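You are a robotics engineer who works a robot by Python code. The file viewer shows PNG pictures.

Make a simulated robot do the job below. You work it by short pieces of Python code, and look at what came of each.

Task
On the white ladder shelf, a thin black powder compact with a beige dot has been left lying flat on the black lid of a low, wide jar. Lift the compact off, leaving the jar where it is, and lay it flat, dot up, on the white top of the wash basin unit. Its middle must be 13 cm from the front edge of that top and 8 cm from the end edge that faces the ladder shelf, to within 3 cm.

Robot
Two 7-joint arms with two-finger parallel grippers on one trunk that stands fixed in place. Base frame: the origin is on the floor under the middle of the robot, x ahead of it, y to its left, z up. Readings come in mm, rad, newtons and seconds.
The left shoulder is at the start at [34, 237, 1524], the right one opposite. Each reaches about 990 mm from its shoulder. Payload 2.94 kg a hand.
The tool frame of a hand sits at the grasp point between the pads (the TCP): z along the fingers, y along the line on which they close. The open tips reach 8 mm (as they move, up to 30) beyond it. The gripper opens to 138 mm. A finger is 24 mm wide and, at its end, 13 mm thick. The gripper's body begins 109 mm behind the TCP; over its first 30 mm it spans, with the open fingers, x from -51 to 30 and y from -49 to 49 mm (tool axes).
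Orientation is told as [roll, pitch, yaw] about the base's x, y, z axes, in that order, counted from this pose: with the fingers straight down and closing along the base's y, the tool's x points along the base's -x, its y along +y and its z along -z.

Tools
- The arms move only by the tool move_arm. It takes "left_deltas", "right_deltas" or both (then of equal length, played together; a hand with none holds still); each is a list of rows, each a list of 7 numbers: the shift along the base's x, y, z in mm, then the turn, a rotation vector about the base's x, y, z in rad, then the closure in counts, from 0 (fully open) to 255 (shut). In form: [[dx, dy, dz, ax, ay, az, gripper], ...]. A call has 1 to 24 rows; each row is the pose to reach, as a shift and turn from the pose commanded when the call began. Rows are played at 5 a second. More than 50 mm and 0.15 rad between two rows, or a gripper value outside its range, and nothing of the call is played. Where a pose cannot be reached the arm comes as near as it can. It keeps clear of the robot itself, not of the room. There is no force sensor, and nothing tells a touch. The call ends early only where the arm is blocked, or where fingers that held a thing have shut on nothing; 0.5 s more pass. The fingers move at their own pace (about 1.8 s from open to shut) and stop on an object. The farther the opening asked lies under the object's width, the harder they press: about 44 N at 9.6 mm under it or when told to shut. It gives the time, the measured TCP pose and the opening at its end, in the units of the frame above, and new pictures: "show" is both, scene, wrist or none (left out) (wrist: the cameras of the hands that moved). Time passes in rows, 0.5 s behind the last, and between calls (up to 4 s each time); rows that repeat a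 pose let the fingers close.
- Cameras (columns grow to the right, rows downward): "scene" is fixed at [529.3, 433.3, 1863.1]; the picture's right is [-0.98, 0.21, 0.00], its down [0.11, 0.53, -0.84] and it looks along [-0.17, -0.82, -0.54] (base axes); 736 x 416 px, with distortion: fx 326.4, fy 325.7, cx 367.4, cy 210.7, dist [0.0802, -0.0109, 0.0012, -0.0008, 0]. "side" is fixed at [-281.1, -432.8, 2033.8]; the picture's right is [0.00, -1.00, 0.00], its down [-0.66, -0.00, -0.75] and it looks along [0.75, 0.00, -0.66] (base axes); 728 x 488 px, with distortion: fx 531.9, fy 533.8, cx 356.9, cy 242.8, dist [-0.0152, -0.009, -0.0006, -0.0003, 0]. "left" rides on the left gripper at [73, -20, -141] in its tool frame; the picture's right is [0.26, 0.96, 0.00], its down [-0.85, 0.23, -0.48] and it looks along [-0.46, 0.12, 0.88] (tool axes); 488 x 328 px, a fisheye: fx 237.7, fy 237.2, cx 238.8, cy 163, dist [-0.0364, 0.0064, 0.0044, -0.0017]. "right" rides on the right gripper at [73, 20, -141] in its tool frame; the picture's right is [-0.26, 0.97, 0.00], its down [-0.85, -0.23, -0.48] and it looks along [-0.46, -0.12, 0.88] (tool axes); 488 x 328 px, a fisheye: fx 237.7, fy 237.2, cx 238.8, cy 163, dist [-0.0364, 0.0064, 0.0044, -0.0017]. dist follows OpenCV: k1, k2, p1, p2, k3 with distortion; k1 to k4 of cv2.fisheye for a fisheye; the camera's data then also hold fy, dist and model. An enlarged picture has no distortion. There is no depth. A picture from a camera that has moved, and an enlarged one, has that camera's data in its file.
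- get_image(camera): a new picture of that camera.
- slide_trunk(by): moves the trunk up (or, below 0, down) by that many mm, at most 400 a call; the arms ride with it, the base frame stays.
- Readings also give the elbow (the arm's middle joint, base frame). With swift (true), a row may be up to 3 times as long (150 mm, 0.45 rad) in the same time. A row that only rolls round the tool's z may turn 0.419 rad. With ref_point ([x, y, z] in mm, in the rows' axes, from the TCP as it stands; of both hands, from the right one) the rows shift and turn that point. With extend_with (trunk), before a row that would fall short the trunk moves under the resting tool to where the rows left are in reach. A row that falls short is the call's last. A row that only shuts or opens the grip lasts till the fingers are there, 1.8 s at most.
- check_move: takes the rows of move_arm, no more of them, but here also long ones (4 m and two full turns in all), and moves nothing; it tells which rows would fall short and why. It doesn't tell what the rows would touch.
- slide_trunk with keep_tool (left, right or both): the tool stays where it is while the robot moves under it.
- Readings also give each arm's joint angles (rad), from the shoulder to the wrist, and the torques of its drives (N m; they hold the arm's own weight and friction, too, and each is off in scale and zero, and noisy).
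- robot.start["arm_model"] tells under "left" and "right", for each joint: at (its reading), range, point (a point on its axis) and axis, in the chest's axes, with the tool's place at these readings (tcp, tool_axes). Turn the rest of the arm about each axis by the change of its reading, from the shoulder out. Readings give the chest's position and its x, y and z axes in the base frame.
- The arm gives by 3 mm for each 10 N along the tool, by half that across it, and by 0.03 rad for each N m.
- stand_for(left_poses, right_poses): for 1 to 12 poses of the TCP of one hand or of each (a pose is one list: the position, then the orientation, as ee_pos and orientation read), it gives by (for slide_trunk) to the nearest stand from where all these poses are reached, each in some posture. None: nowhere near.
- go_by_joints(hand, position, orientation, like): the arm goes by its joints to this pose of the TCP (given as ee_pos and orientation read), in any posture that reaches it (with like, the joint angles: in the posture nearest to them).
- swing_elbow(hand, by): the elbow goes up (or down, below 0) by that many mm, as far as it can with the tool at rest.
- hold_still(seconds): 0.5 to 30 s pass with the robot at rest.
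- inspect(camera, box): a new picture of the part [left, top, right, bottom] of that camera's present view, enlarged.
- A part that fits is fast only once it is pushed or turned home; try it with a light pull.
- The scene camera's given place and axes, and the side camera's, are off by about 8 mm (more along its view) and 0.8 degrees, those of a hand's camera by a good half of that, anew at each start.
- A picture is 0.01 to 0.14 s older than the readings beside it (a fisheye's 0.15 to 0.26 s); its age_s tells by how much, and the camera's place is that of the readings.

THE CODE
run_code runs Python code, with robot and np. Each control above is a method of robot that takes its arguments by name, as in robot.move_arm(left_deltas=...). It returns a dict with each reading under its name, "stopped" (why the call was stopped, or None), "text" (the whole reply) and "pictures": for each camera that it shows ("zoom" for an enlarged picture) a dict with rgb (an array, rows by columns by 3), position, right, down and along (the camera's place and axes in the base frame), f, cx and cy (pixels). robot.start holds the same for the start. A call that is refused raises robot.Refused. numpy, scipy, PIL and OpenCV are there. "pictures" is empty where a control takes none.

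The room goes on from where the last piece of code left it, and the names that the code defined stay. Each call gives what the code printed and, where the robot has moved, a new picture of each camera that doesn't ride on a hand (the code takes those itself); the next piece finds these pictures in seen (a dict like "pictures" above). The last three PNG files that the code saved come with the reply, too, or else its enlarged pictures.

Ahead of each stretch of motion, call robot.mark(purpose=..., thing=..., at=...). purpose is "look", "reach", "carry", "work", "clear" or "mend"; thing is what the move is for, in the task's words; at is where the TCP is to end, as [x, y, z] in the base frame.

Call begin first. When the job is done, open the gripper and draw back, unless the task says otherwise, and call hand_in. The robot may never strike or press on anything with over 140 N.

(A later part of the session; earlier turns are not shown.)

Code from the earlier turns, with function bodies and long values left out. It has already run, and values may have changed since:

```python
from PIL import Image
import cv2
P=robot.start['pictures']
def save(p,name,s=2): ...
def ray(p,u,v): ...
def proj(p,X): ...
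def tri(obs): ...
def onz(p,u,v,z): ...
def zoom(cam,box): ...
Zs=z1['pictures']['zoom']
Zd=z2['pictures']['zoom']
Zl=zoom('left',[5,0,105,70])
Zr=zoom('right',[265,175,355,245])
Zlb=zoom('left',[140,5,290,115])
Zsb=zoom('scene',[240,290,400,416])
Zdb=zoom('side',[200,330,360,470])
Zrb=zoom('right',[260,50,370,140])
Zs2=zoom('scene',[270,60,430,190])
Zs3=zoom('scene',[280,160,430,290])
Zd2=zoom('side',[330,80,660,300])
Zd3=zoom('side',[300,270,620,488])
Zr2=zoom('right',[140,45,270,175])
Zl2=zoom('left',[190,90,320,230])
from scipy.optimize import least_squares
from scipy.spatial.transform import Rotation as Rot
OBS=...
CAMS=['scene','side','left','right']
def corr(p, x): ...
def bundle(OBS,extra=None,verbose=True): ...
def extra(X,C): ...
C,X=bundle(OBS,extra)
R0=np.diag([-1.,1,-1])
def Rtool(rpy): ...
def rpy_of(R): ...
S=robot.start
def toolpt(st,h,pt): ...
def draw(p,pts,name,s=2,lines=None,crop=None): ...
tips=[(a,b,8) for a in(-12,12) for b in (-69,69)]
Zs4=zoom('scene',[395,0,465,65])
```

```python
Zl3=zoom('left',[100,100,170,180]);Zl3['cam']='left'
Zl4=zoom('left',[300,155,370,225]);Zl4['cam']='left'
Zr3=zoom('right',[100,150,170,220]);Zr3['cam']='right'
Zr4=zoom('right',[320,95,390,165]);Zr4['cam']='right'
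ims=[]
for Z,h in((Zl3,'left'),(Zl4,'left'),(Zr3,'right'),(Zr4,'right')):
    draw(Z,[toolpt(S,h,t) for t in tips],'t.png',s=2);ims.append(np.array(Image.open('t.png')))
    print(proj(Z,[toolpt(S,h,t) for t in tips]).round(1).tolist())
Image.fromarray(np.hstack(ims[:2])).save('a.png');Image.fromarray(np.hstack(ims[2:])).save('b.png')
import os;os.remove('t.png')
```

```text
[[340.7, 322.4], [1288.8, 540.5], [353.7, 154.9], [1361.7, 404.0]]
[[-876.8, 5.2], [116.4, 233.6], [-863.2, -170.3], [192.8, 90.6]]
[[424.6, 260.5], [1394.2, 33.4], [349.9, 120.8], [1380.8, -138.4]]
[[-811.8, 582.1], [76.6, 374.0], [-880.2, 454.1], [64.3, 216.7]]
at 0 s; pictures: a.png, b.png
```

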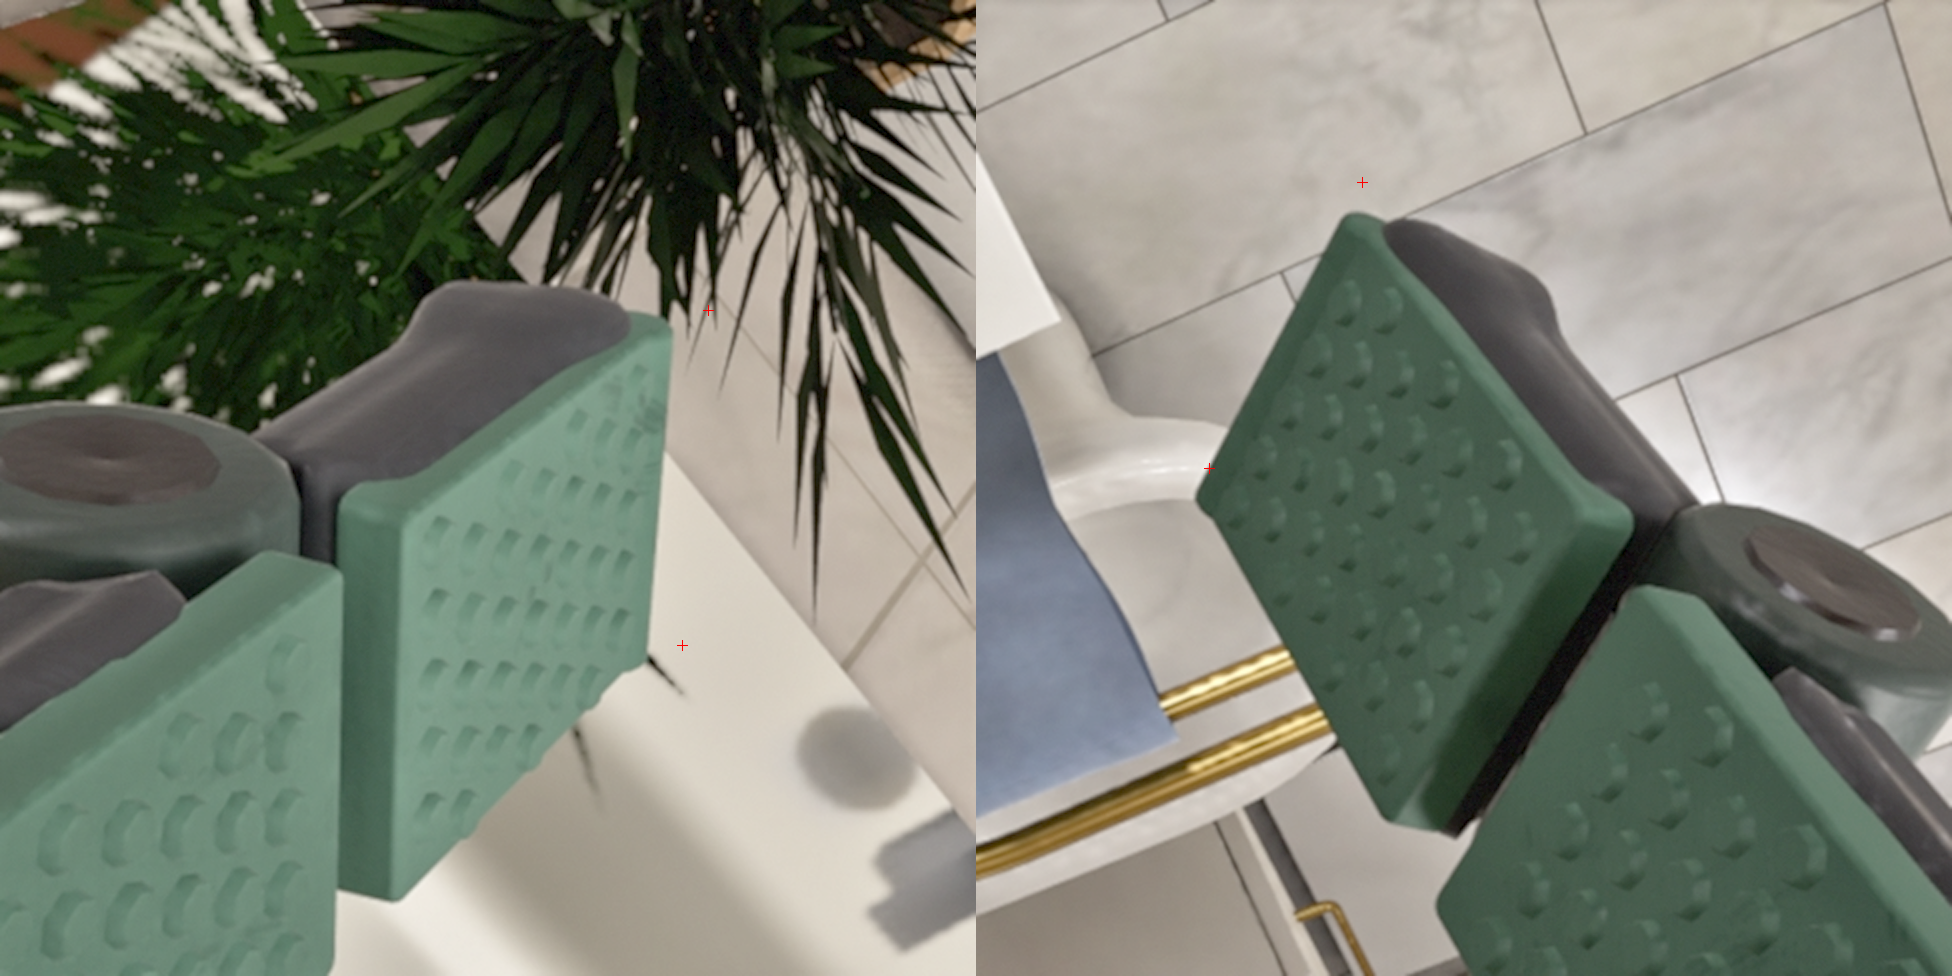

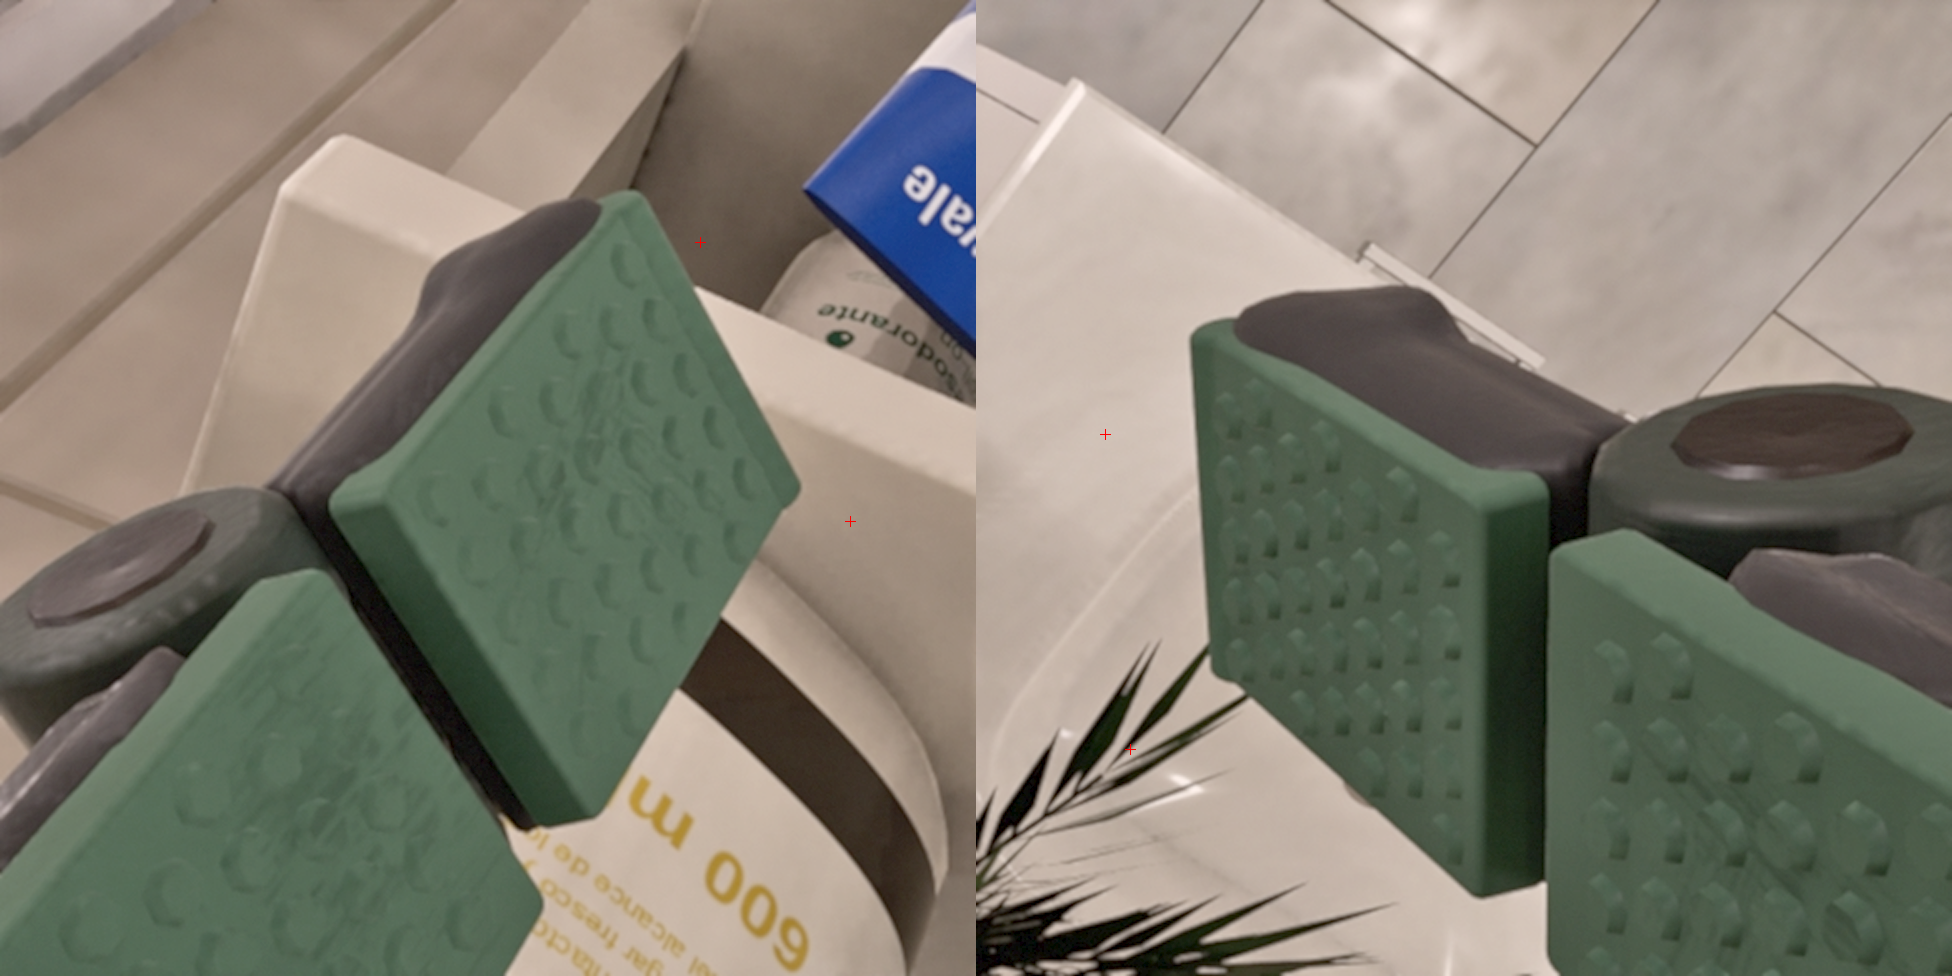

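```python
KN=[(Zl3,'left',(1,-1),336,160),(Zl3,'left',(-1,-1),323,331),(Zl4,'left',(1,1),185.5,105),(Zl4,'left',(-1,1),109,250),
(Zr3,'right',(1,-1),319,95),(Zr3,'right',(-1,-1),401,245),(Zr4,'right',(1,1),107,164),(Zr4,'right',(-1,1),118,338),
(Zd2,'right',(-1,-1),466,207),(Zd2,'right',(1,-1),481,239),(Zd2,'right',(1,1),157,238),
(Zs4,'right',(-1,-1),268,301),(Zs4,'right',(1,-1),318,300.5)]
OBS['T_fr'].append((Zr3,141,94))
OBS['basin'].append((Zr4,54,42))
def bundle(OBS,KN,extra=None):
    names=list(OBS)
    x0=np.concatenate([np.zeros(24)]+[tri(OBS[n])[0] for n in names]+[[12,69,8]])
    def res(x,v=False):
        r=[]
        C={c:x[6*i:6*i+6] for i,c in enumerate(CAMS)}
        for c in CAMS:
            s=1 if c in('scene','side') else .55
            r+=list(C[c][:3]/(np.array([7,7,10])*s))+list(C[c][3:]/(np.radians(.6)*s))
        X={n:x[24+3*i:27+3*i] for i,n in enumerate(names)}
        g=x[-3:]; r+=list((g-[12,69,8])/[.5,.5,1])
        for n in names:
            es=[]
            for p,u,w in OBS[n]:
                e=proj(corr(p,C[p['cam']]),X[n])[0]-[u,w]
                r+=list(e/1.5);es.append(e.round(1).tolist())
            if v: print(n,X[n].round(1),es)
        for p,h,(a,b),u,w in KN:
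            e=proj(corr(p,C[p['cam']]),toolpt(S,h,(a*g[0],b*g[1],g[2])))[0]-[u,w]
            r+=list(e/3)
            if v: print(p['cam'],h,e.round(1))
        for a,u,w in((-1,212,251),(1,272,247)):
            e=proj(corr(Zs2,C['scene']),toolpt(S,'left',(a*g[0],g[1]+10,g[2]-1)))[0]-[u,w]
            r+=list(e/[3,6])
            if v: print('scene left',e.round(1))
        if extra: r+=extra(X,C)
        if v: print(g); return C,X
        return np.array(r)
    s=least_squares(res,x0,x_scale='jac')
    return res(s.x,True)
C,X=bundle(OBS,KN,extra)
for c in CAMS: print(c,C[c][:3].round(1),np.degrees(C[c][3:]).round(2))
```

```text
dot [ 442.6 -476.1 1502. ] [[0.7, -3.4], [1.2, -2.1], [3.9, 2.1], [-0.6, -3.9]]
A_fl [ 442.2 -398.9 1444.3] [[2.4, 1.7], [1.6, 4.0], [-1.7, -1.0], [4.0, 8.2]]
basin [ 338.6 -191.7  857.8] [[-1.3, -0.7], [-1.5, -0.2], [0.4, 0.1], [0.6, -0.4], [-1.9, -0.6]]
C_fl [ 376.6 -333.  1084.5] [[0.1, -2.0], [-0.6, -2.7], [-0.3, -0.6], [-0.6, 2.8]]
T_fl [ 451.5 -401.  1633.5] [[-5.6, 3.4], [-5.7, 2.6], [0.4, 3.7]]
T_fr [ 150.4 -710.3 1635.8] [[1.6, 3.3], [-1.0, 0.1], [1.0, 0.5]]
A_fr [ 143.7 -702.4 1444.9] [[0.0, 1.2], [-0.1, 0.3], [0.2, 0.8]]
B_fr [ 147.  -706.9 1266.1] [[-0.8, -0.7], [-1.0, -0.8], [-1.5, -0.5], [1.2, -0.6]]
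B_fl [ 446.5 -403.4 1266.2] [[0.1, -1.4], [0.8, 0.5], [0.8, 0.3], [-0.6, -0.4]]
C_fr [  78.  -635.1 1084.7] [[-0.1, 0.6], [-0.2, -0.1]]
green [ 122.7 -626.2 1217.3] [[0.8, -2.3], [-0.7, -0.5], [-1.2, -2.6], [2.2, -0.1]]
drain [766.1 -23.5 753.5] [[-0.4, 0.1], [-0.8, 0.3]]
left left [2.3 0.3]
left left [ 1.5 -0.8]
left left [-0.4 -0.7]
left left [-1.4 -1.2]
right right [-0.8 -2.6]
right right [ 0.2 -1.9]
right right [-0.6  1.3]
right right [-1.5  0.2]
side right [ 0.5 -4.4]
side right [-0.1 -4.1]
side right [-2.9 -5.1]
scene right [-1.4 -1.4]
scene right [-0.5 -2.1]
scene left [-1.4 -5.7]
scene left [-2.1 -5.9]
[12.35992506 70.66215696  7.80802267]
scene [ 4.4  0.3 -5.9] [-0.26  0.61 -0.1 ]
side [ 2.2 12.4 -1.3] [-0.1  -0.12 -0.35]
left [ 1.  -0.  -2.7] [ 0.44  0.19 -0.31]
right [-1.   3.   7.2] [-0.45  0.12  0.23]
at 0 s; pictures: none, as the robot has not moved
```

```python
def zoomat(cam,Xp,half,p=None,Cc=None):
    p=p or P[cam]
    u,v=proj(corr(p,C[cam]),Xp)[0]
    H,W=p['rgb'].shape[:2]
    b=[int(max(0,u-half)),int(max(0,v-half)),int(min(W,u+half)),int(min(H,v+half))]
    Z=zoom(cam,b);Z['cam']=cam;return Z
def cc(p): return corr(p,C[p['cam']])
Zl5=zoom('left',[22,2,94,62]);Zl5['cam']='left'
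draw(cc(Zl5),[X[n] for n in ('dot','A_fl','T_fl')],'a.png',s=3)
draw(cc(Zl),[X[n] for n in ('dot','A_fl','T_fl','B_fl','B_fr','green')],'b.png',s=3)
draw(cc(Zr),[X[n] for n in ('dot','A_fl','T_fl','B_fl')],'c.png',s=3)
```

```text
at 0 s; pictures: a.png, b.png, c.png
```

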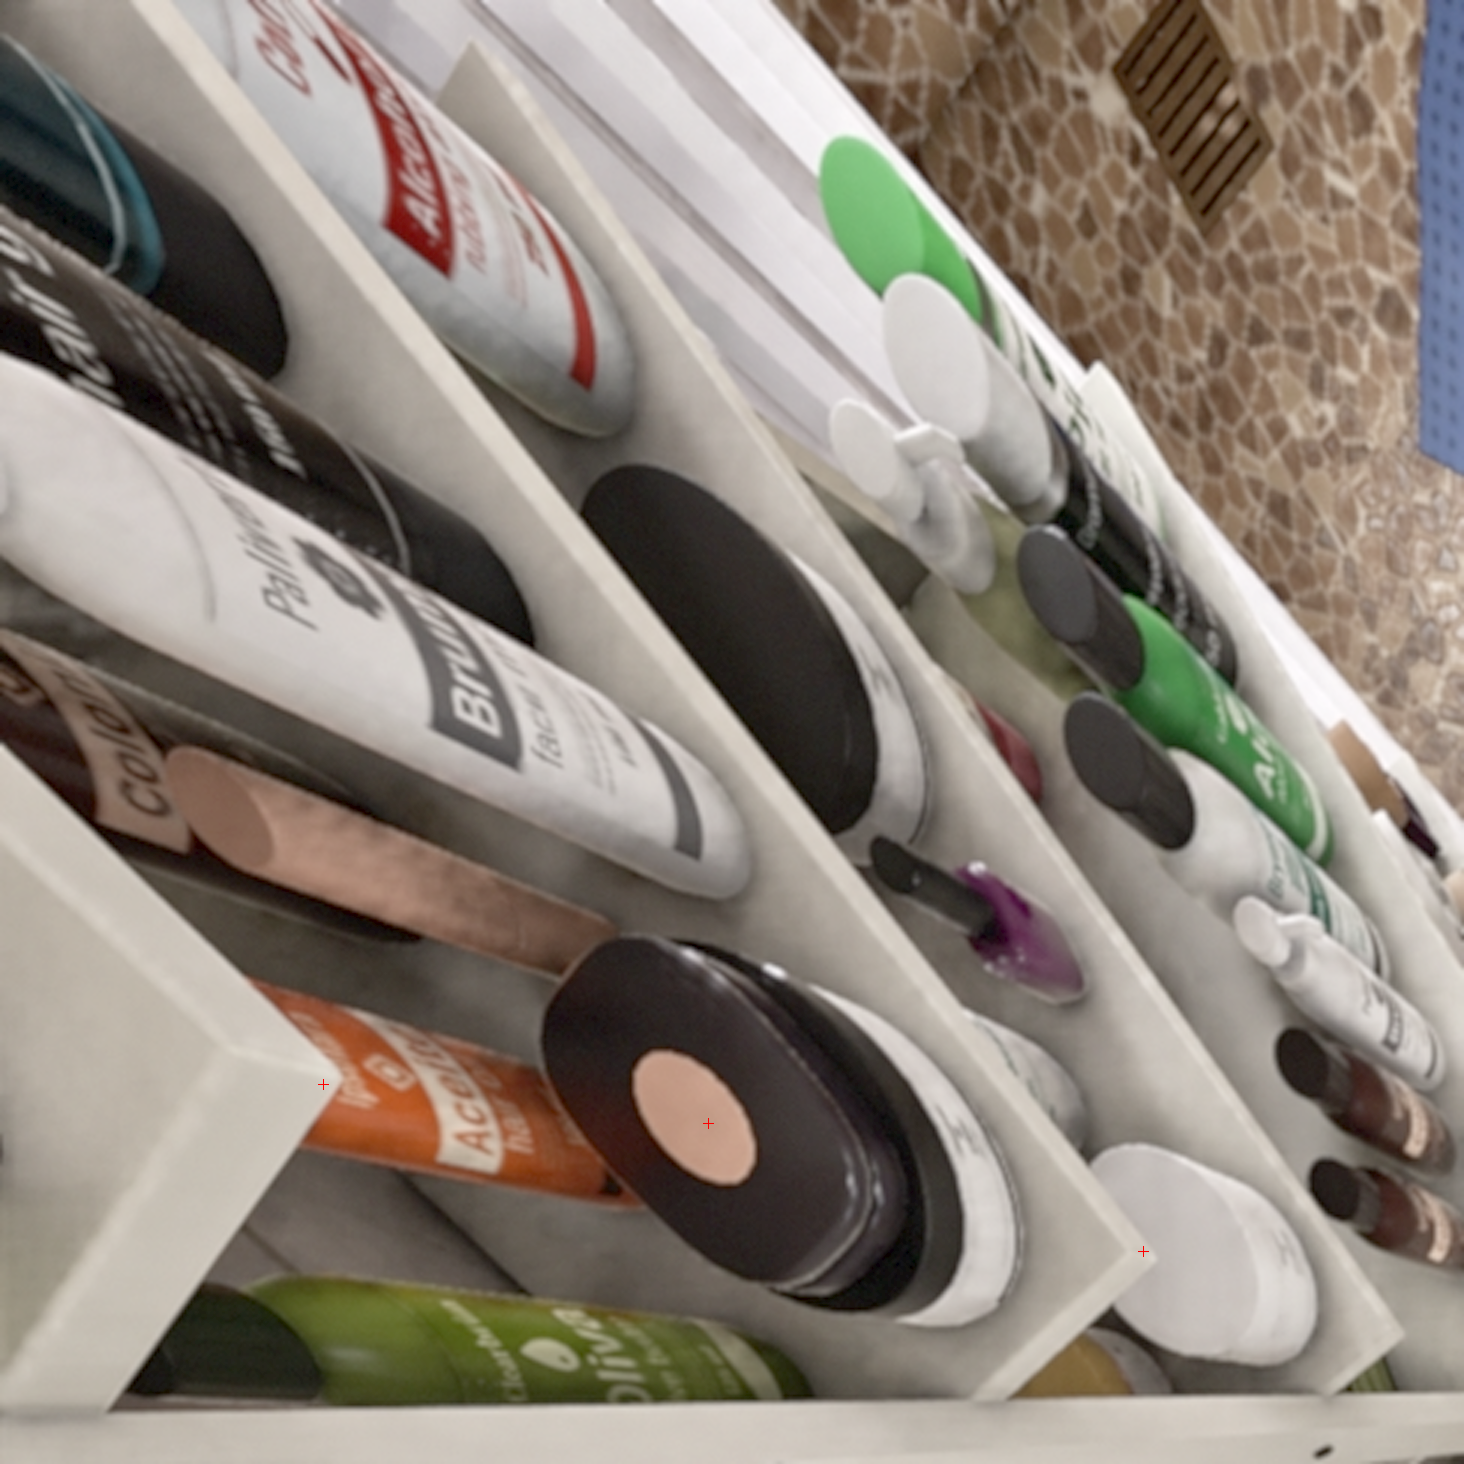

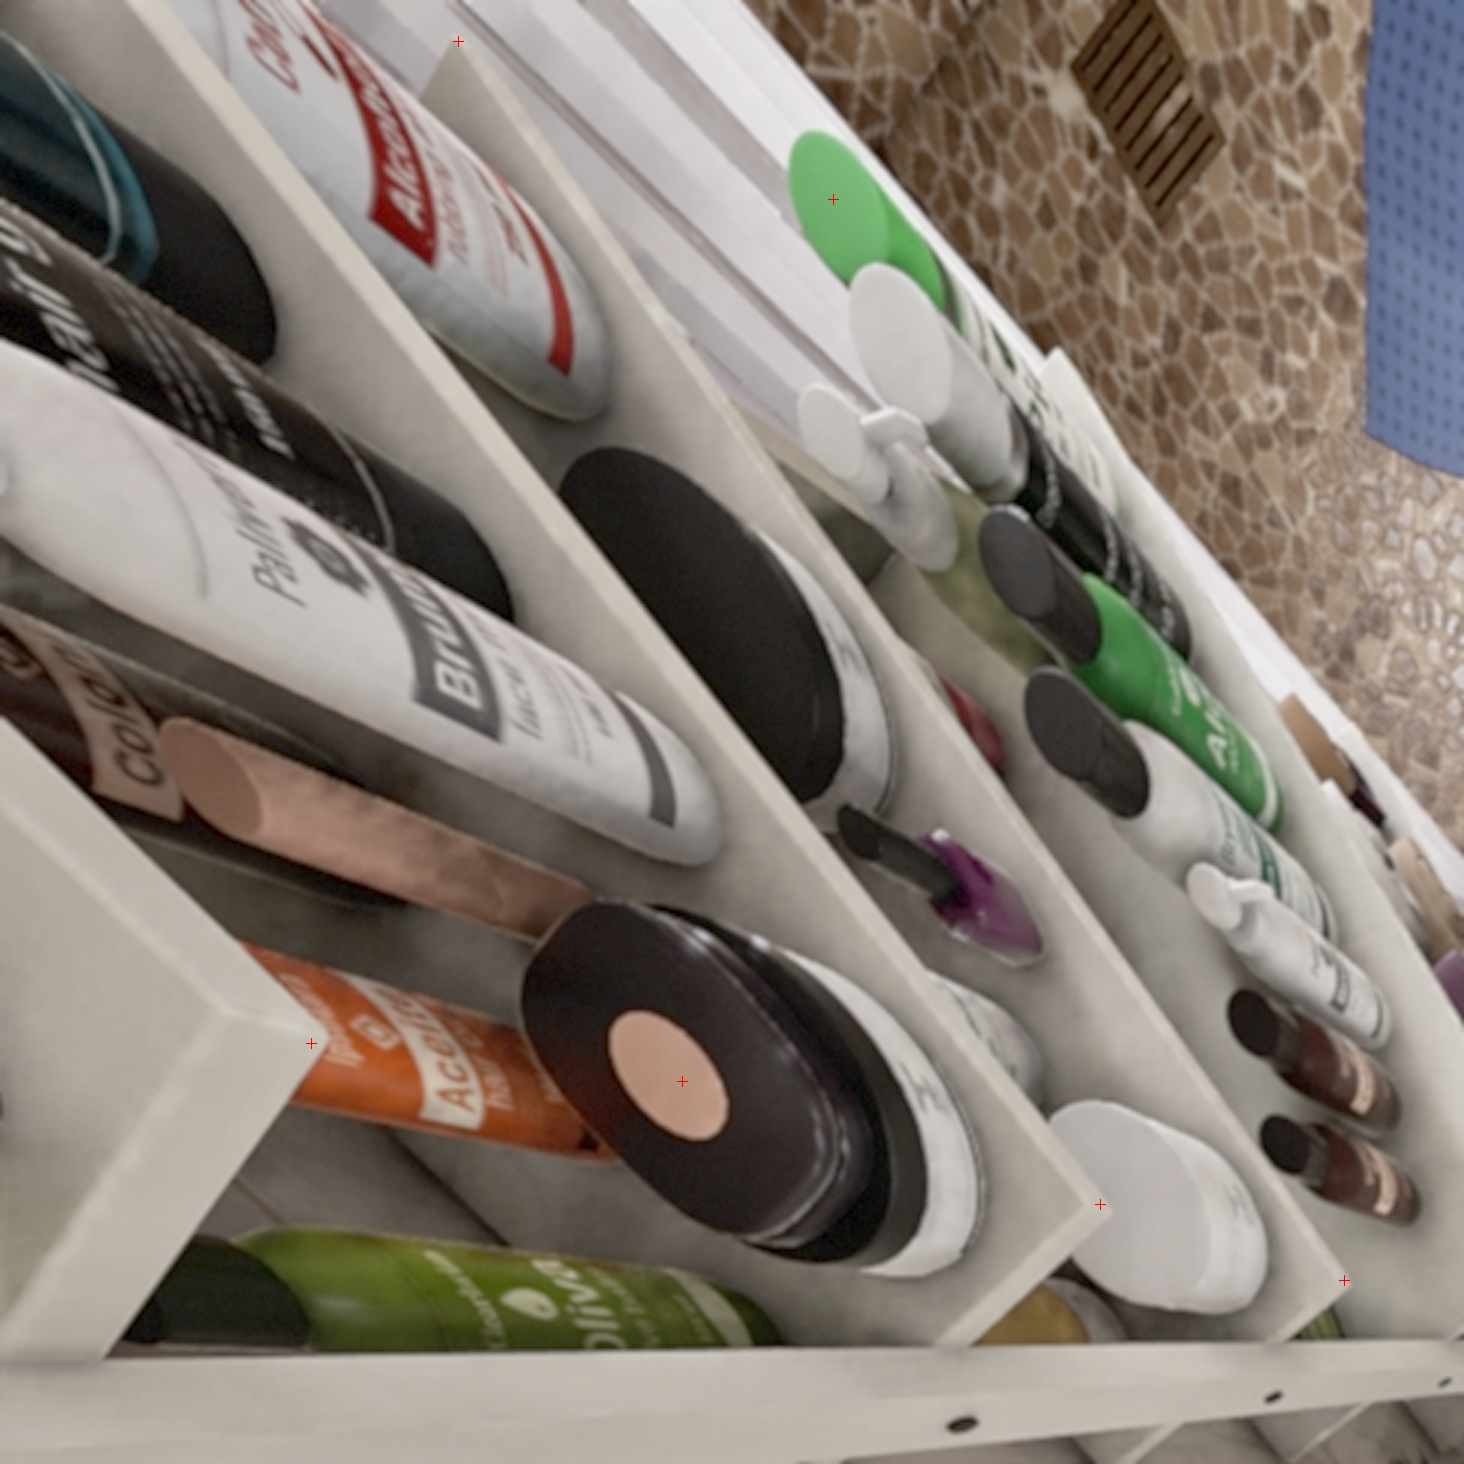

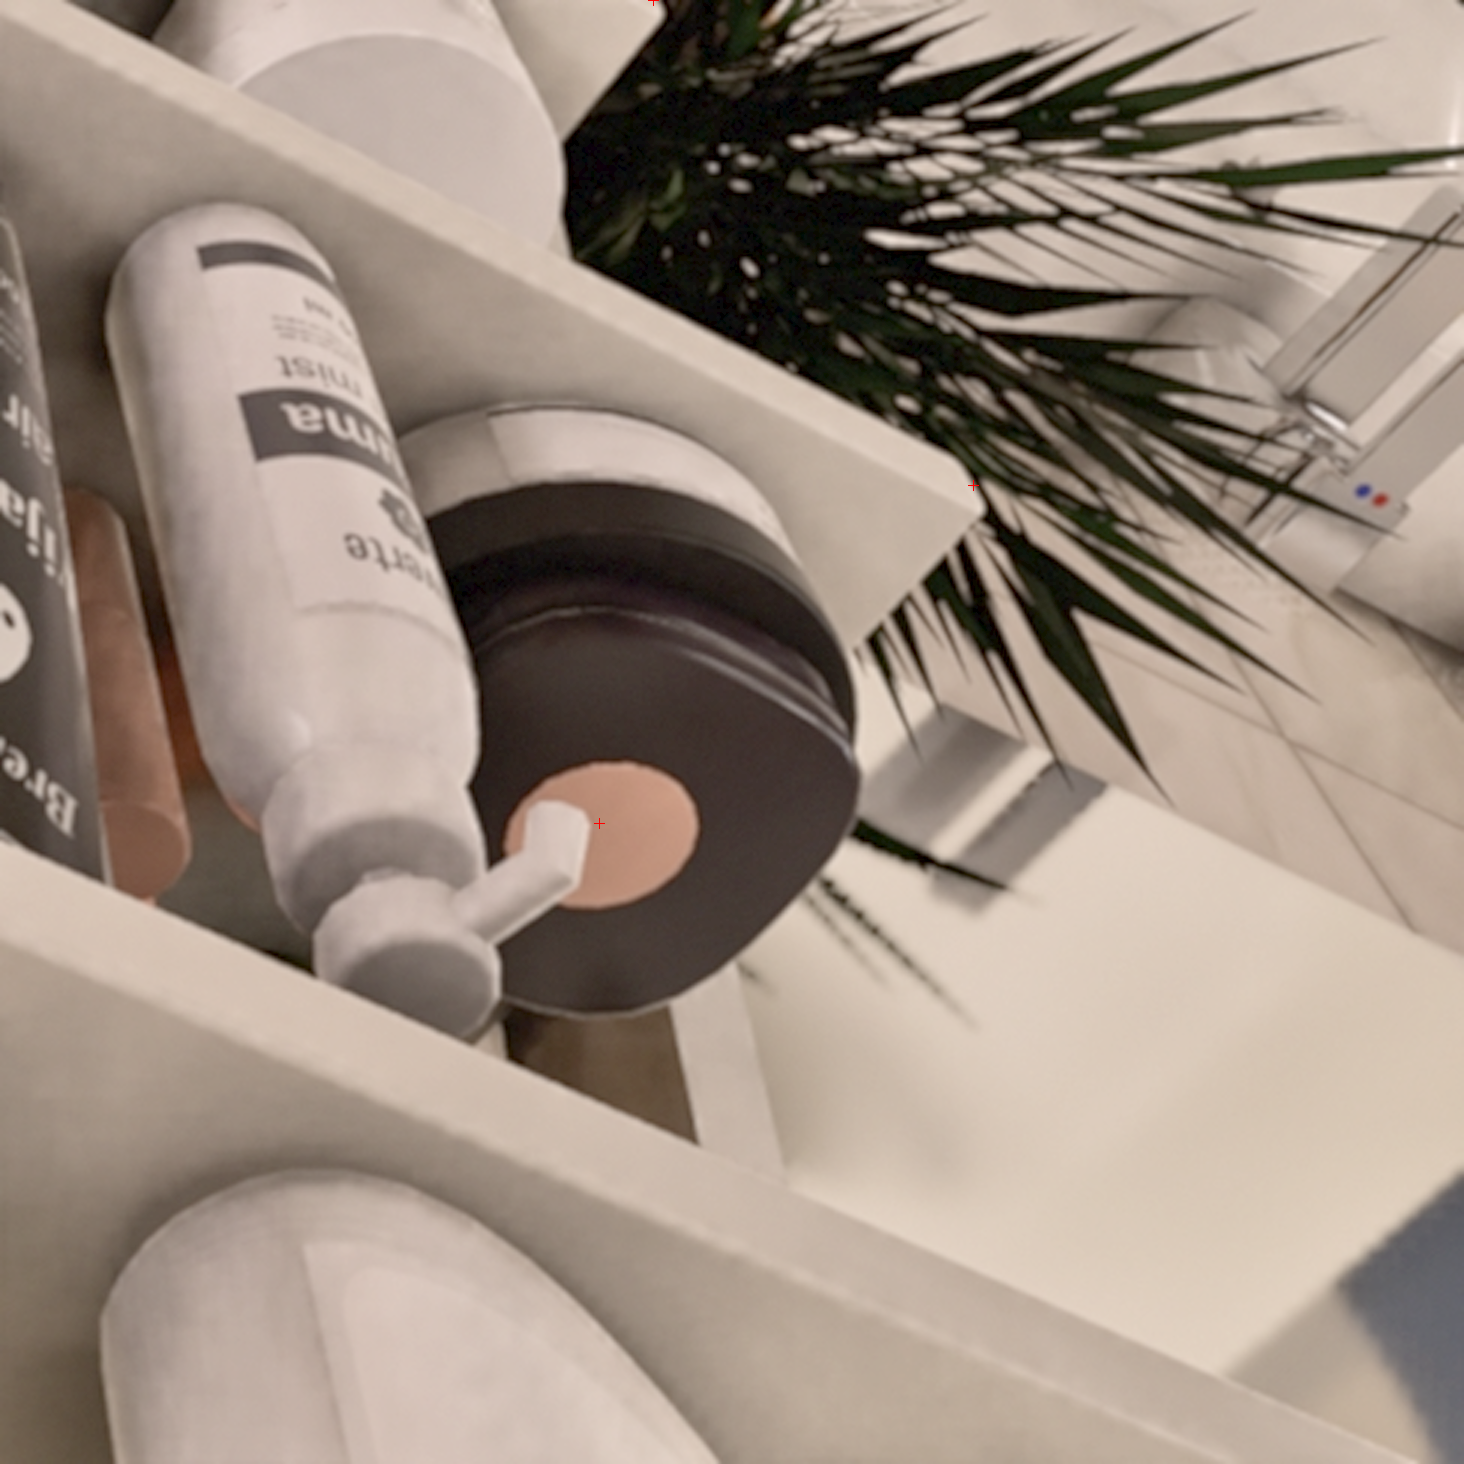

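```python
def d3(u,v): return ((u+.5)/3-.5,(v+.5)/3-.5)
OBS['A_fl']=[(Zs,346,346),(Zd,114,332),(Zl,*d3(1086,1201)),(Zr,*d3(984,511))]
OBS['A_flb']=[(Zs,346,371),(Zd,114,362),(Zl,*d3(1114,1211)),(Zr,*d3(954,457))]
OBS['T_fl']=[(Zl,*d3(226,1011)),(Zd2,23.5,69.5),(Zs2,283,141)]
OBS['T_flb']=[(Zl,*d3(330,1040)),(Zd2,23.5,85),(Zs2,284,158)]
OBS['B_fl']=[(Zd3,103,27),(Zs3,297,204),(Zl,*d3(1336,1280)),(Zr,*d3(664,18))]
OBS['B_fr']=[(Zd3,521,335),(Zs3,502,42),(Zr2,181,213),(Zl,*d3(453,40))]
OBS['green']=[(Zd3,400,402),(Zs3,537,104),(Zr2,276,146),(Zl,*d3(837,205))]
OBS['pump']=[(Zd,519,74),(Zr,*d3(410,990)),(Zs2,367,148.5)]
OBS['lip']=[(Zs,371,85),(Zl,*d3(210,778)),(Zd,603,212)]
C,X=bundle(OBS,KN,extra)
for c in CAMS: print(c,C[c][:3].round(1),np.degrees(C[c][3:]).round(2))
```

```text
dot [ 443.1 -476.9 1502.6] [[0.1, -0.4], [-0.1, 0.1], [-0.4, 0.8], [0.0, -0.4]]
A_fl [ 443.7 -399.8 1447.9] [[-0.1, -0.3], [-0.2, -0.6], [0.1, 0.6], [-0.5, -1.2]]
basin [ 340.5 -192.2  861.9] [[-0.2, -1.3], [-0.1, 1.8], [0.7, 0.9], [1.6, 0.8], [-0.4, 1.1]]
C_fl [ 377.9 -333.2 1087.7] [[0.4, -0.7], [-1.4, -2.3], [1.0, 0.9], [-0.1, 2.8]]
T_fl [ 451.  -406.2 1637. ] [[-0.8, 0.4], [-1.0, -0.2], [0.1, 0.3]]
T_fr [ 149.8 -706.8 1638. ] [[-0.2, 2.6], [0.1, -0.5], [0.1, 0.8]]
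A_fr [ 143.9 -699.9 1447.9] [[0.2, 0.8], [0.6, -0.5], [0.5, 0.8]]
B_fr [ 148.  -704.3 1268.7] [[-0.5, -0.7], [-0.6, -0.7], [-0.5, -0.3], [0.4, -0.6]]
B_fl [ 448.3 -403.7 1269.2] [[-0.3, -2.2], [-0.1, 0.7], [1.4, 0.6], [-1.5, -1.6]]
C_fr [  79.5 -633.7 1087.7] [[0.3, 0.2], [-0.1, 0.2]]
green [ 124.7 -623.9 1217.9] [[0.5, -1.3], [-0.9, 1.1], [-0.0, -2.0], [-0.3, 0.1]]
drain [762.3 -27.5 765.5] [[-0.4, 0.1], [-0.8, 0.3]]
A_flb [ 444.2 -399.6 1434.5] [[0.6, -0.1], [0.2, 0.6], [0.3, 0.4], [0.3, 1.2]]
T_flb [ 451.3 -406.5 1624.4] [[0.0, 0.0], [-0.1, 0.5], [-0.3, -0.5]]
pump [ 366.3 -514.2 1596.9] [[0.5, 0.6], [0.8, 0.6], [0.1, -0.1]]
lip [ 407.  -547.3 1522.5] [[1.0, -0.0], [1.0, -0.1], [0.5, -0.7]]
left left [0.3 0.7]
left left [-0.1 -0.2]
left left [ 0.5 -0.6]
left left [-0.4 -0.4]
right right [-0.9 -1.5]
right right [ 0.4 -0.7]
right right [0.  0.7]
right right [-0.8 -0.2]
side right [-0.7 -2.2]
side right [-1.1 -2.2]
side right [-0.9 -1.1]
scene right [-1.3  0.8]
scene right [-1.2 -0.1]
scene left [ 0.4 -0.5]
scene left [-1.4 -1. ]
[12.13113204 69.32975446  7.68755994]
scene [ 3.2 -2.7 -5.1] [-0.31  0.61  0.12]
side [2.2 9.1 3.8] [-0.16 -0.06  0.01]
left [1.7 0.2 0.7] [ 0.53 -0.02 -0.27]
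right [-1.1  2.9 10.3] [-0.44  0.15  0.32]
at 0 s; pictures: none, as the robot has not moved
```

```python
O=X['A_fl'].copy();O[2]=0
U=X['A_fr']-X['A_fl'];U[2]=0;U/=np.linalg.norm(U);W=np.array([-U[1],U[0],0]);print(U,W)
EZ=np.array([0,0,1.])
def sh(u,w,z): return O+u*U+w*W+z*EZ
def ish(p): p=np.array(p)-O; return np.stack([p@U,p@W,p@EZ],-1).round(1)
def rect(p,z,u0=-40,u1=180,w0=-20,w1=180,s=4):
    uu,ww=np.meshgrid(np.arange(u0,u1,1/s),np.arange(w1,w0,-1/s))
    pts=O+uu[...,None]*U+ww[...,None]*W+z*EZ
    q=proj(p,pts.reshape(-1,3)).reshape(*uu.shape,2).astype(np.float32)
    im=cv2.remap(p['rgb'],q[...,0],q[...,1],cv2.INTER_CUBIC)
    im=(((im/255.)**.5)*255).astype(np.uint8)
    for u in range(int(np.ceil(u0/20)*20),u1,20):
        cv2.line(im,(int((u-u0)*s),0),(int((u-u0)*s),im.shape[0]),(0,200,255),1);cv2.putText(im,str(u),(int((u-u0)*s)+2,12),0,.4,(255,0,0))
    for w in range(int(np.ceil(w0/20)*20),w1,20):
        cv2.line(im,(0,int((w1-w)*s)),(im.shape[1],int((w1-w)*s)),(0,200,255),1);cv2.putText(im,str(w),(2,int((w1-w)*s)-2),0,.4,(255,0,0))
    return im
ims=[rect(cc(Z),1499,0,120,0,120,6) for Z in (Zs,Zd,Zl5,Zr)]
Image.fromarray(np.vstack([np.hstack(ims[:2]),np.hstack(ims[2:])])).save('a.png')
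draw(cc(Zs),[],'b.png',s=3,crop=[20,60,520,400])
draw(cc(Zd),[],'c.png',s=3,crop=[180,40,660,480])
for n in X: print(n,ish(X[n]))
```

```text
[-0.70665026 -0.70756301  0.        ] [ 0.70756301 -0.70665026  0.        ]
dot [  55.    54.1 1502.6]
A_fl [   0.     0.  1447.9]
basin [ -74.  -219.7  861.9]
C_fl [-7.0000e-01 -9.3600e+01  1.0877e+03]
T_fl [-6.000e-01  9.700e+00  1.637e+03]
T_fr [ 424.9    9.1 1638. ]
A_fr [ 424.2    0.  1447.9]
B_fr [ 424.5    6.  1268.7]
B_fl [-5.0000e-01  6.1000e+00  1.2692e+03]
C_fr [ 422.9  -92.3 1087.7]
green [ 384.   -67.4 1217.9]
drain [-488.5  -37.6  765.5]
A_flb [-5.0000e-01  2.0000e-01  1.4345e+03]
T_flb [-6.0000e-01  1.0200e+01  1.6244e+03]
pump [ 135.6   26.1 1596.9]
lip [ 130.3   78.3 1522.5]
at 0 s; pictures: a.png, b.png, c.png
```

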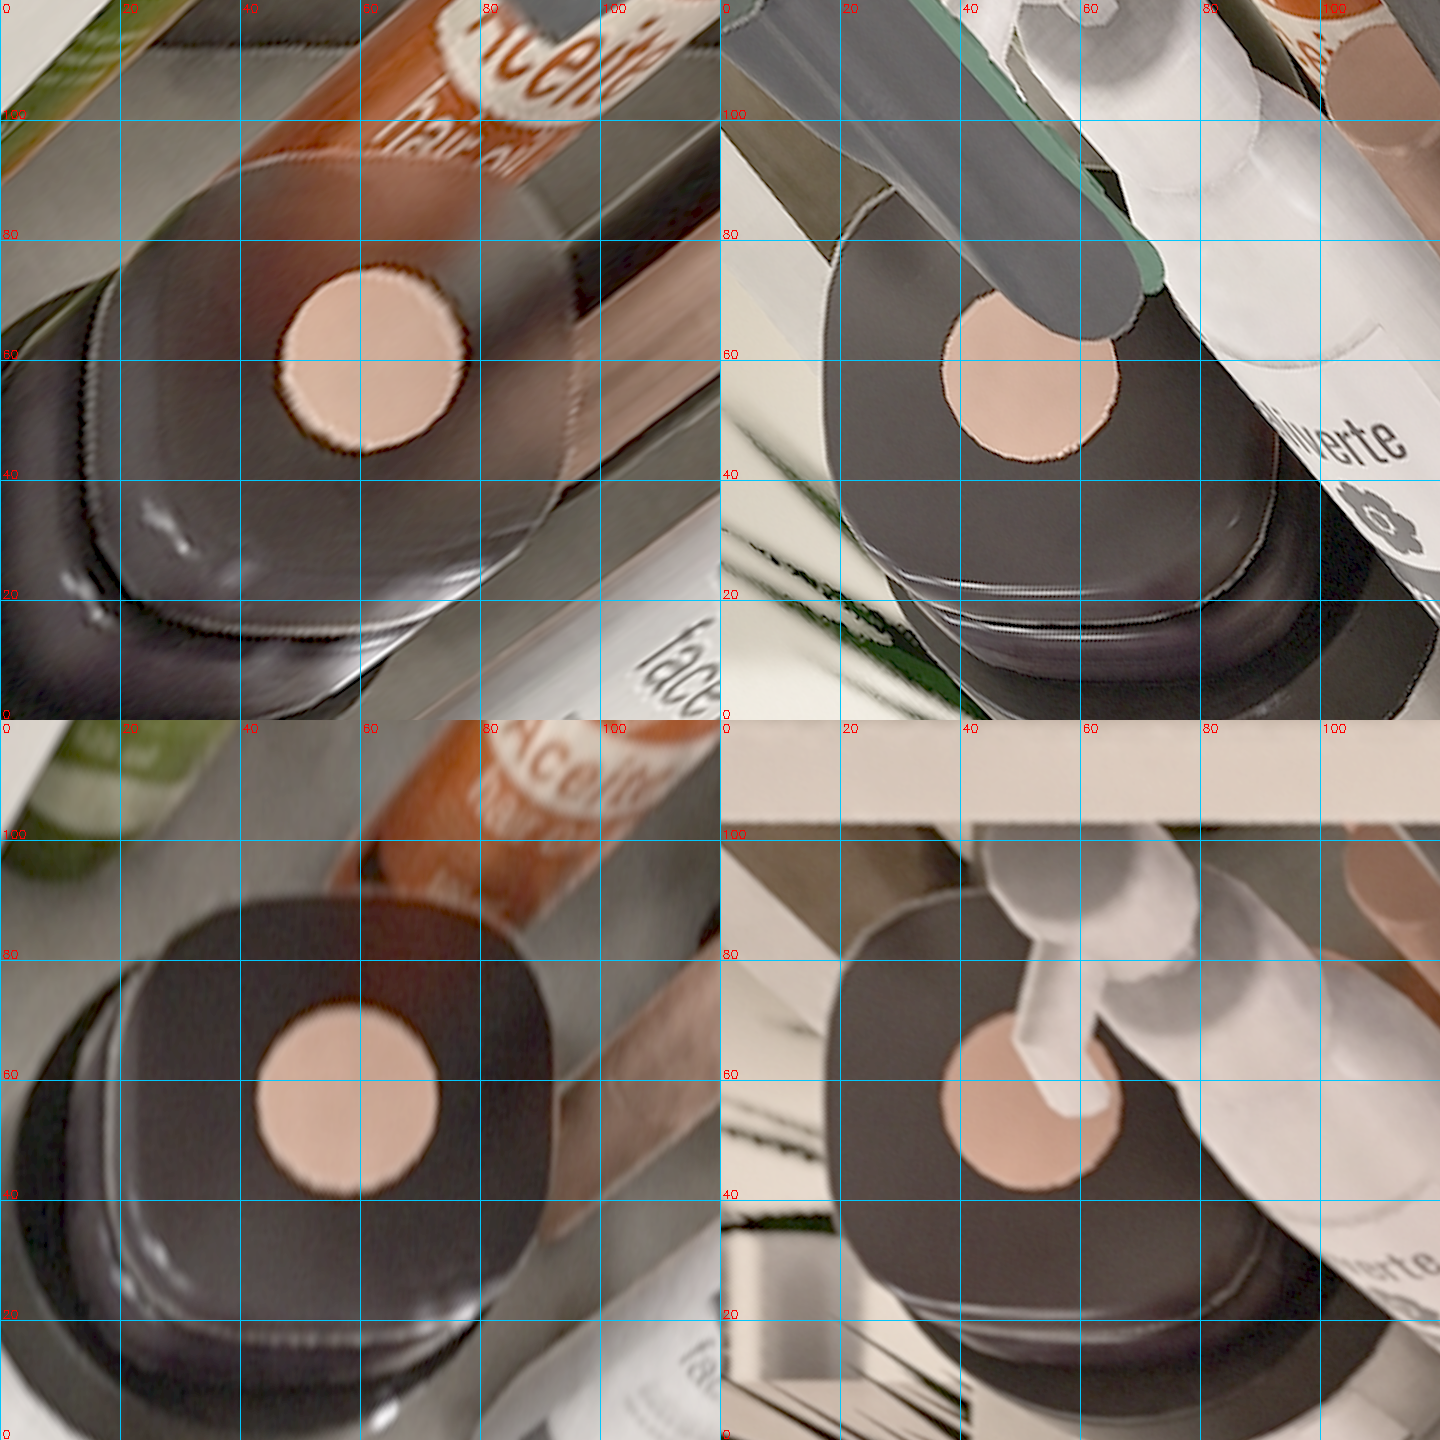

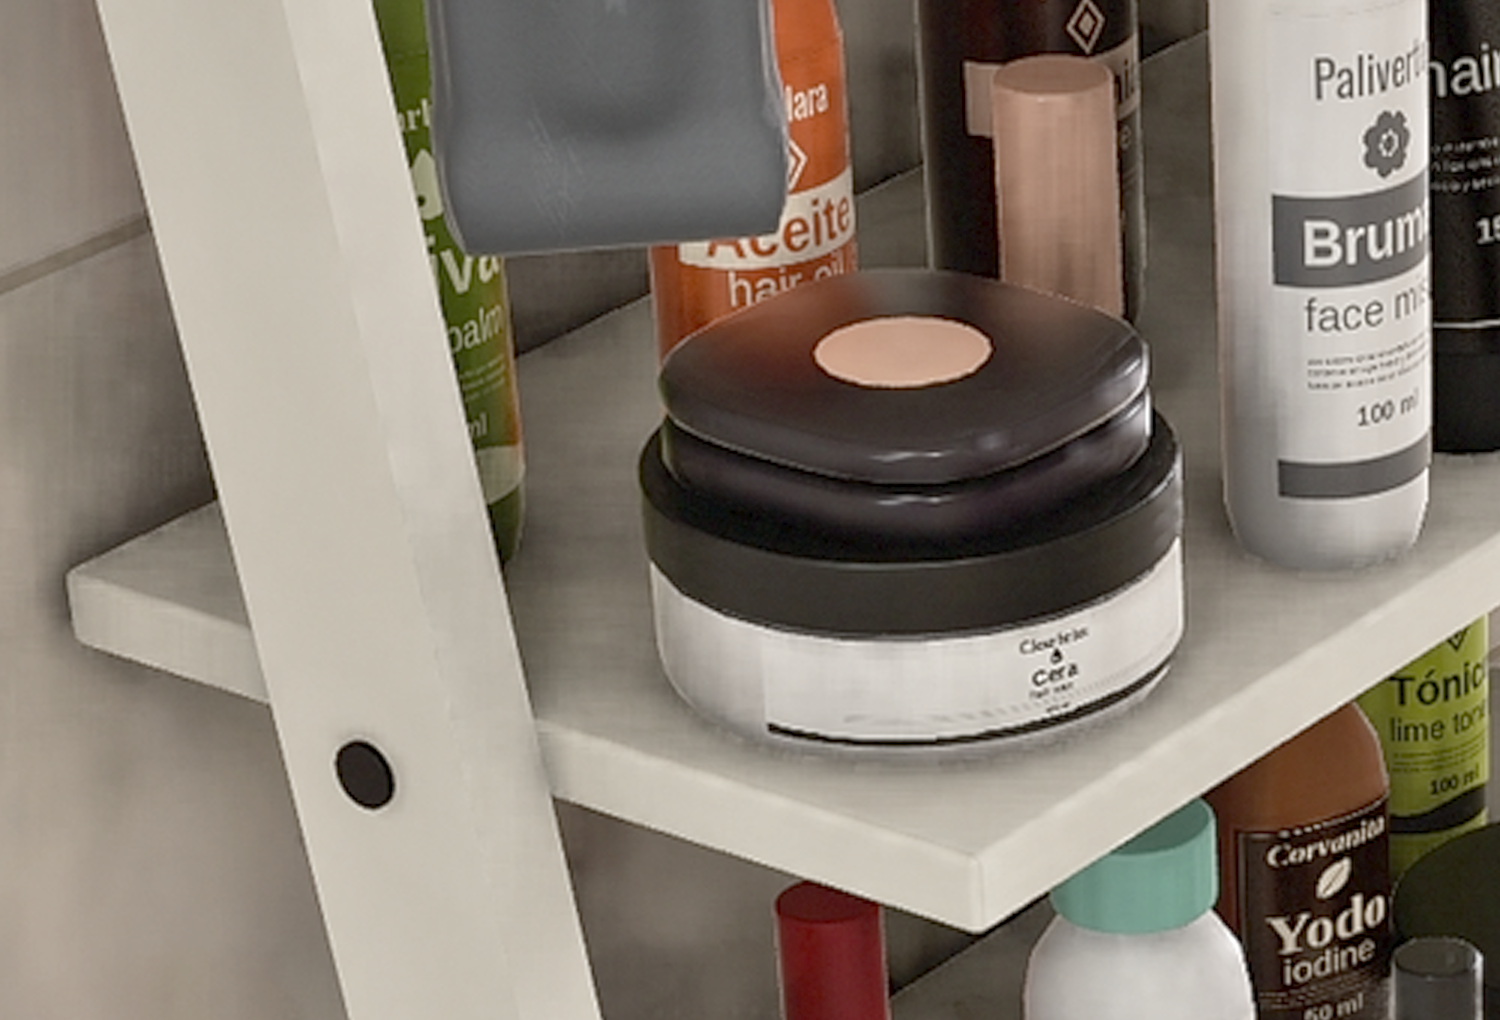

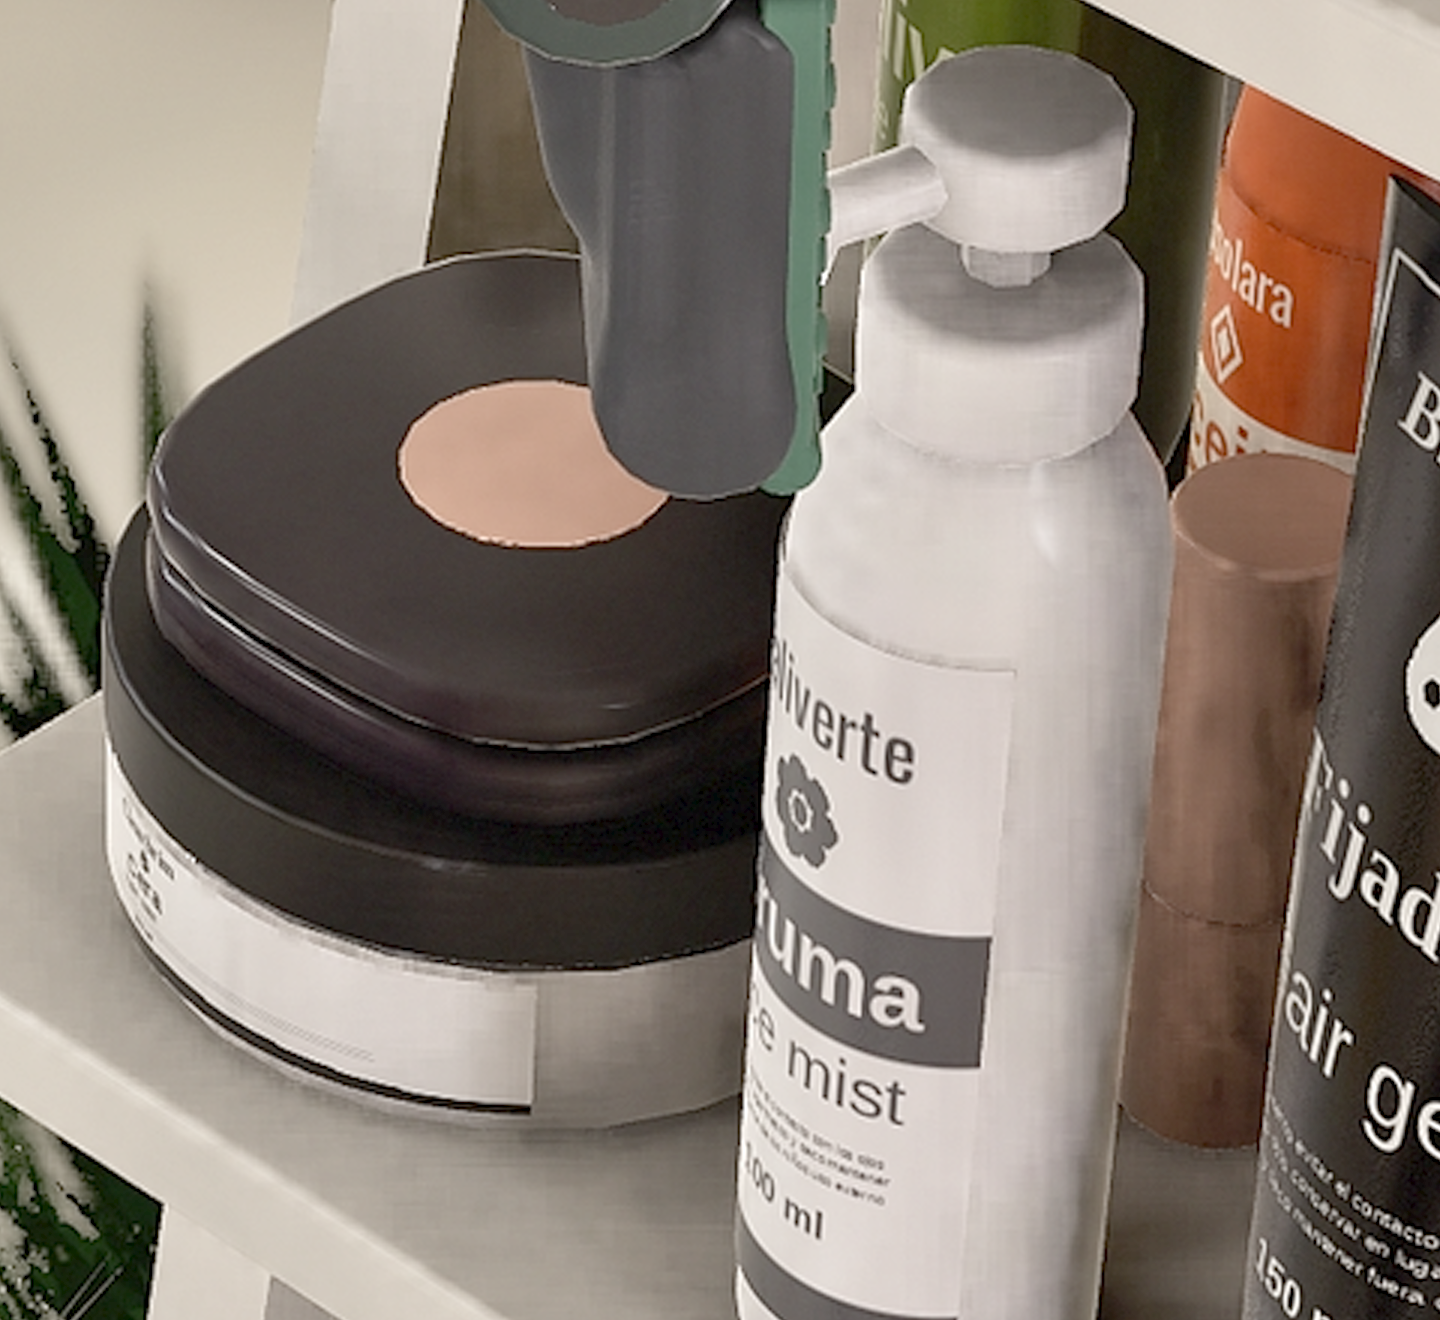

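```python
th=np.linspace(0,2*np.pi,200)
def circ(u,w,z,r,n=2):
    c,s=np.cos(th),np.sin(th)
    return np.array([sh(u+r*np.sign(a)*abs(a)**(2/n),w+r*np.sign(b)*abs(b)**(2/n),z) for a,b in zip(c,s)])
# lid top rim picks
pk=[(Zs,*d3(60+a,180+b)) for a,b in[(639,468),(700,525),(800,556),(900,562),(1000,556),(1100,527),(1160,490),(1181,452)]]+[(Zd,*d3(540+a,120+b)) for a,b in[(104,610),(135,705),(200,776),(300,833),(440,866),(600,868),(750,838),(130,525)]]+[(Zr,*d3(a,b)) for a,b in[(450,567),(520,538),(600,532),(700,553),(780,598),(840,675)]]
def r_(x): return [np.linalg.norm(ish(onz(cc(p),u,v,x[2]))[:2]-x[:2])-x[3] for p,u,v in pk]
def onz(p,u,v,z):
    o,d=ray(p,u,v);return (o+d*(z-o[2])/d[2])
def ish(p): p=np.array(p)-O; return np.stack([p@U,p@W,p@EZ],-1)
np.set_printoptions(precision=3,suppress=True,linewidth=150)
s=least_squares(r_,[55,54,1483,46]);print(s.x,s.fun)
L=[circ(*s.x),circ(55,54.1,1497.5,37.5,2.8),circ(55,54.1,1487,37.5,2.8),circ(135.6,26.1,1452,17.5),circ(135.6,26.1,1555,17.5),circ(130.3,78.3,1522.5,10.5)]
draw(cc(Zs),[],'b.png',s=3,crop=[20,60,520,400],lines=L)
draw(cc(Zd),[],'c.png',s=3,crop=[180,40,660,480],lines=L)
# rail screws
print('screw A',ish(tri([(cc(Zs),141.5,318),(cc(Zl),*d3(962,1423))])[0]))
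def onu(p,u,v,uu):
    o,d=ray(p,u,v);return o+d*(uu-(o-O)@U)/(d@U)
for a,b in[(98,0),(345,1018),(285,0),(530,1018)]: print(ish(onu(cc(Zs),*d3(60+a,180+b),-18)))
for a,b in[(373,0),(598,1018),(68,575)]: print(ish(onu(cc(Zs),*d3(60+a,180+b),0)))
ims=[rect(cc(Z),862,-400,-20,-260,200,2) for Z in (Zsb,Zlb)]
Image.fromarray(np.hstack(ims)).save('a.png')
```

```text
[  55.374   54.076 1484.236   44.013] [ 0.986 -1.124 -0.48  -0.463  0.849  0.466  0.484  0.617  0.898  0.871  1.214  1.444  0.683 -0.077 -0.181  0.671 -0.653  0.181 -0.715 -2.164 -2.455
 -1.055]
screw A [ -18.725  113.611 1439.9  ]
[ -18.     152.343 1564.064]
[ -18.     127.196 1390.061]
[ -18.     111.408 1571.589]
[ -18.      83.739 1402.741]
[   0.     110.617 1566.664]
[  -0.      85.428 1394.12 ]
[   0.     199.497 1448.104]
at 0 s; pictures: b.png, c.png, a.png
```

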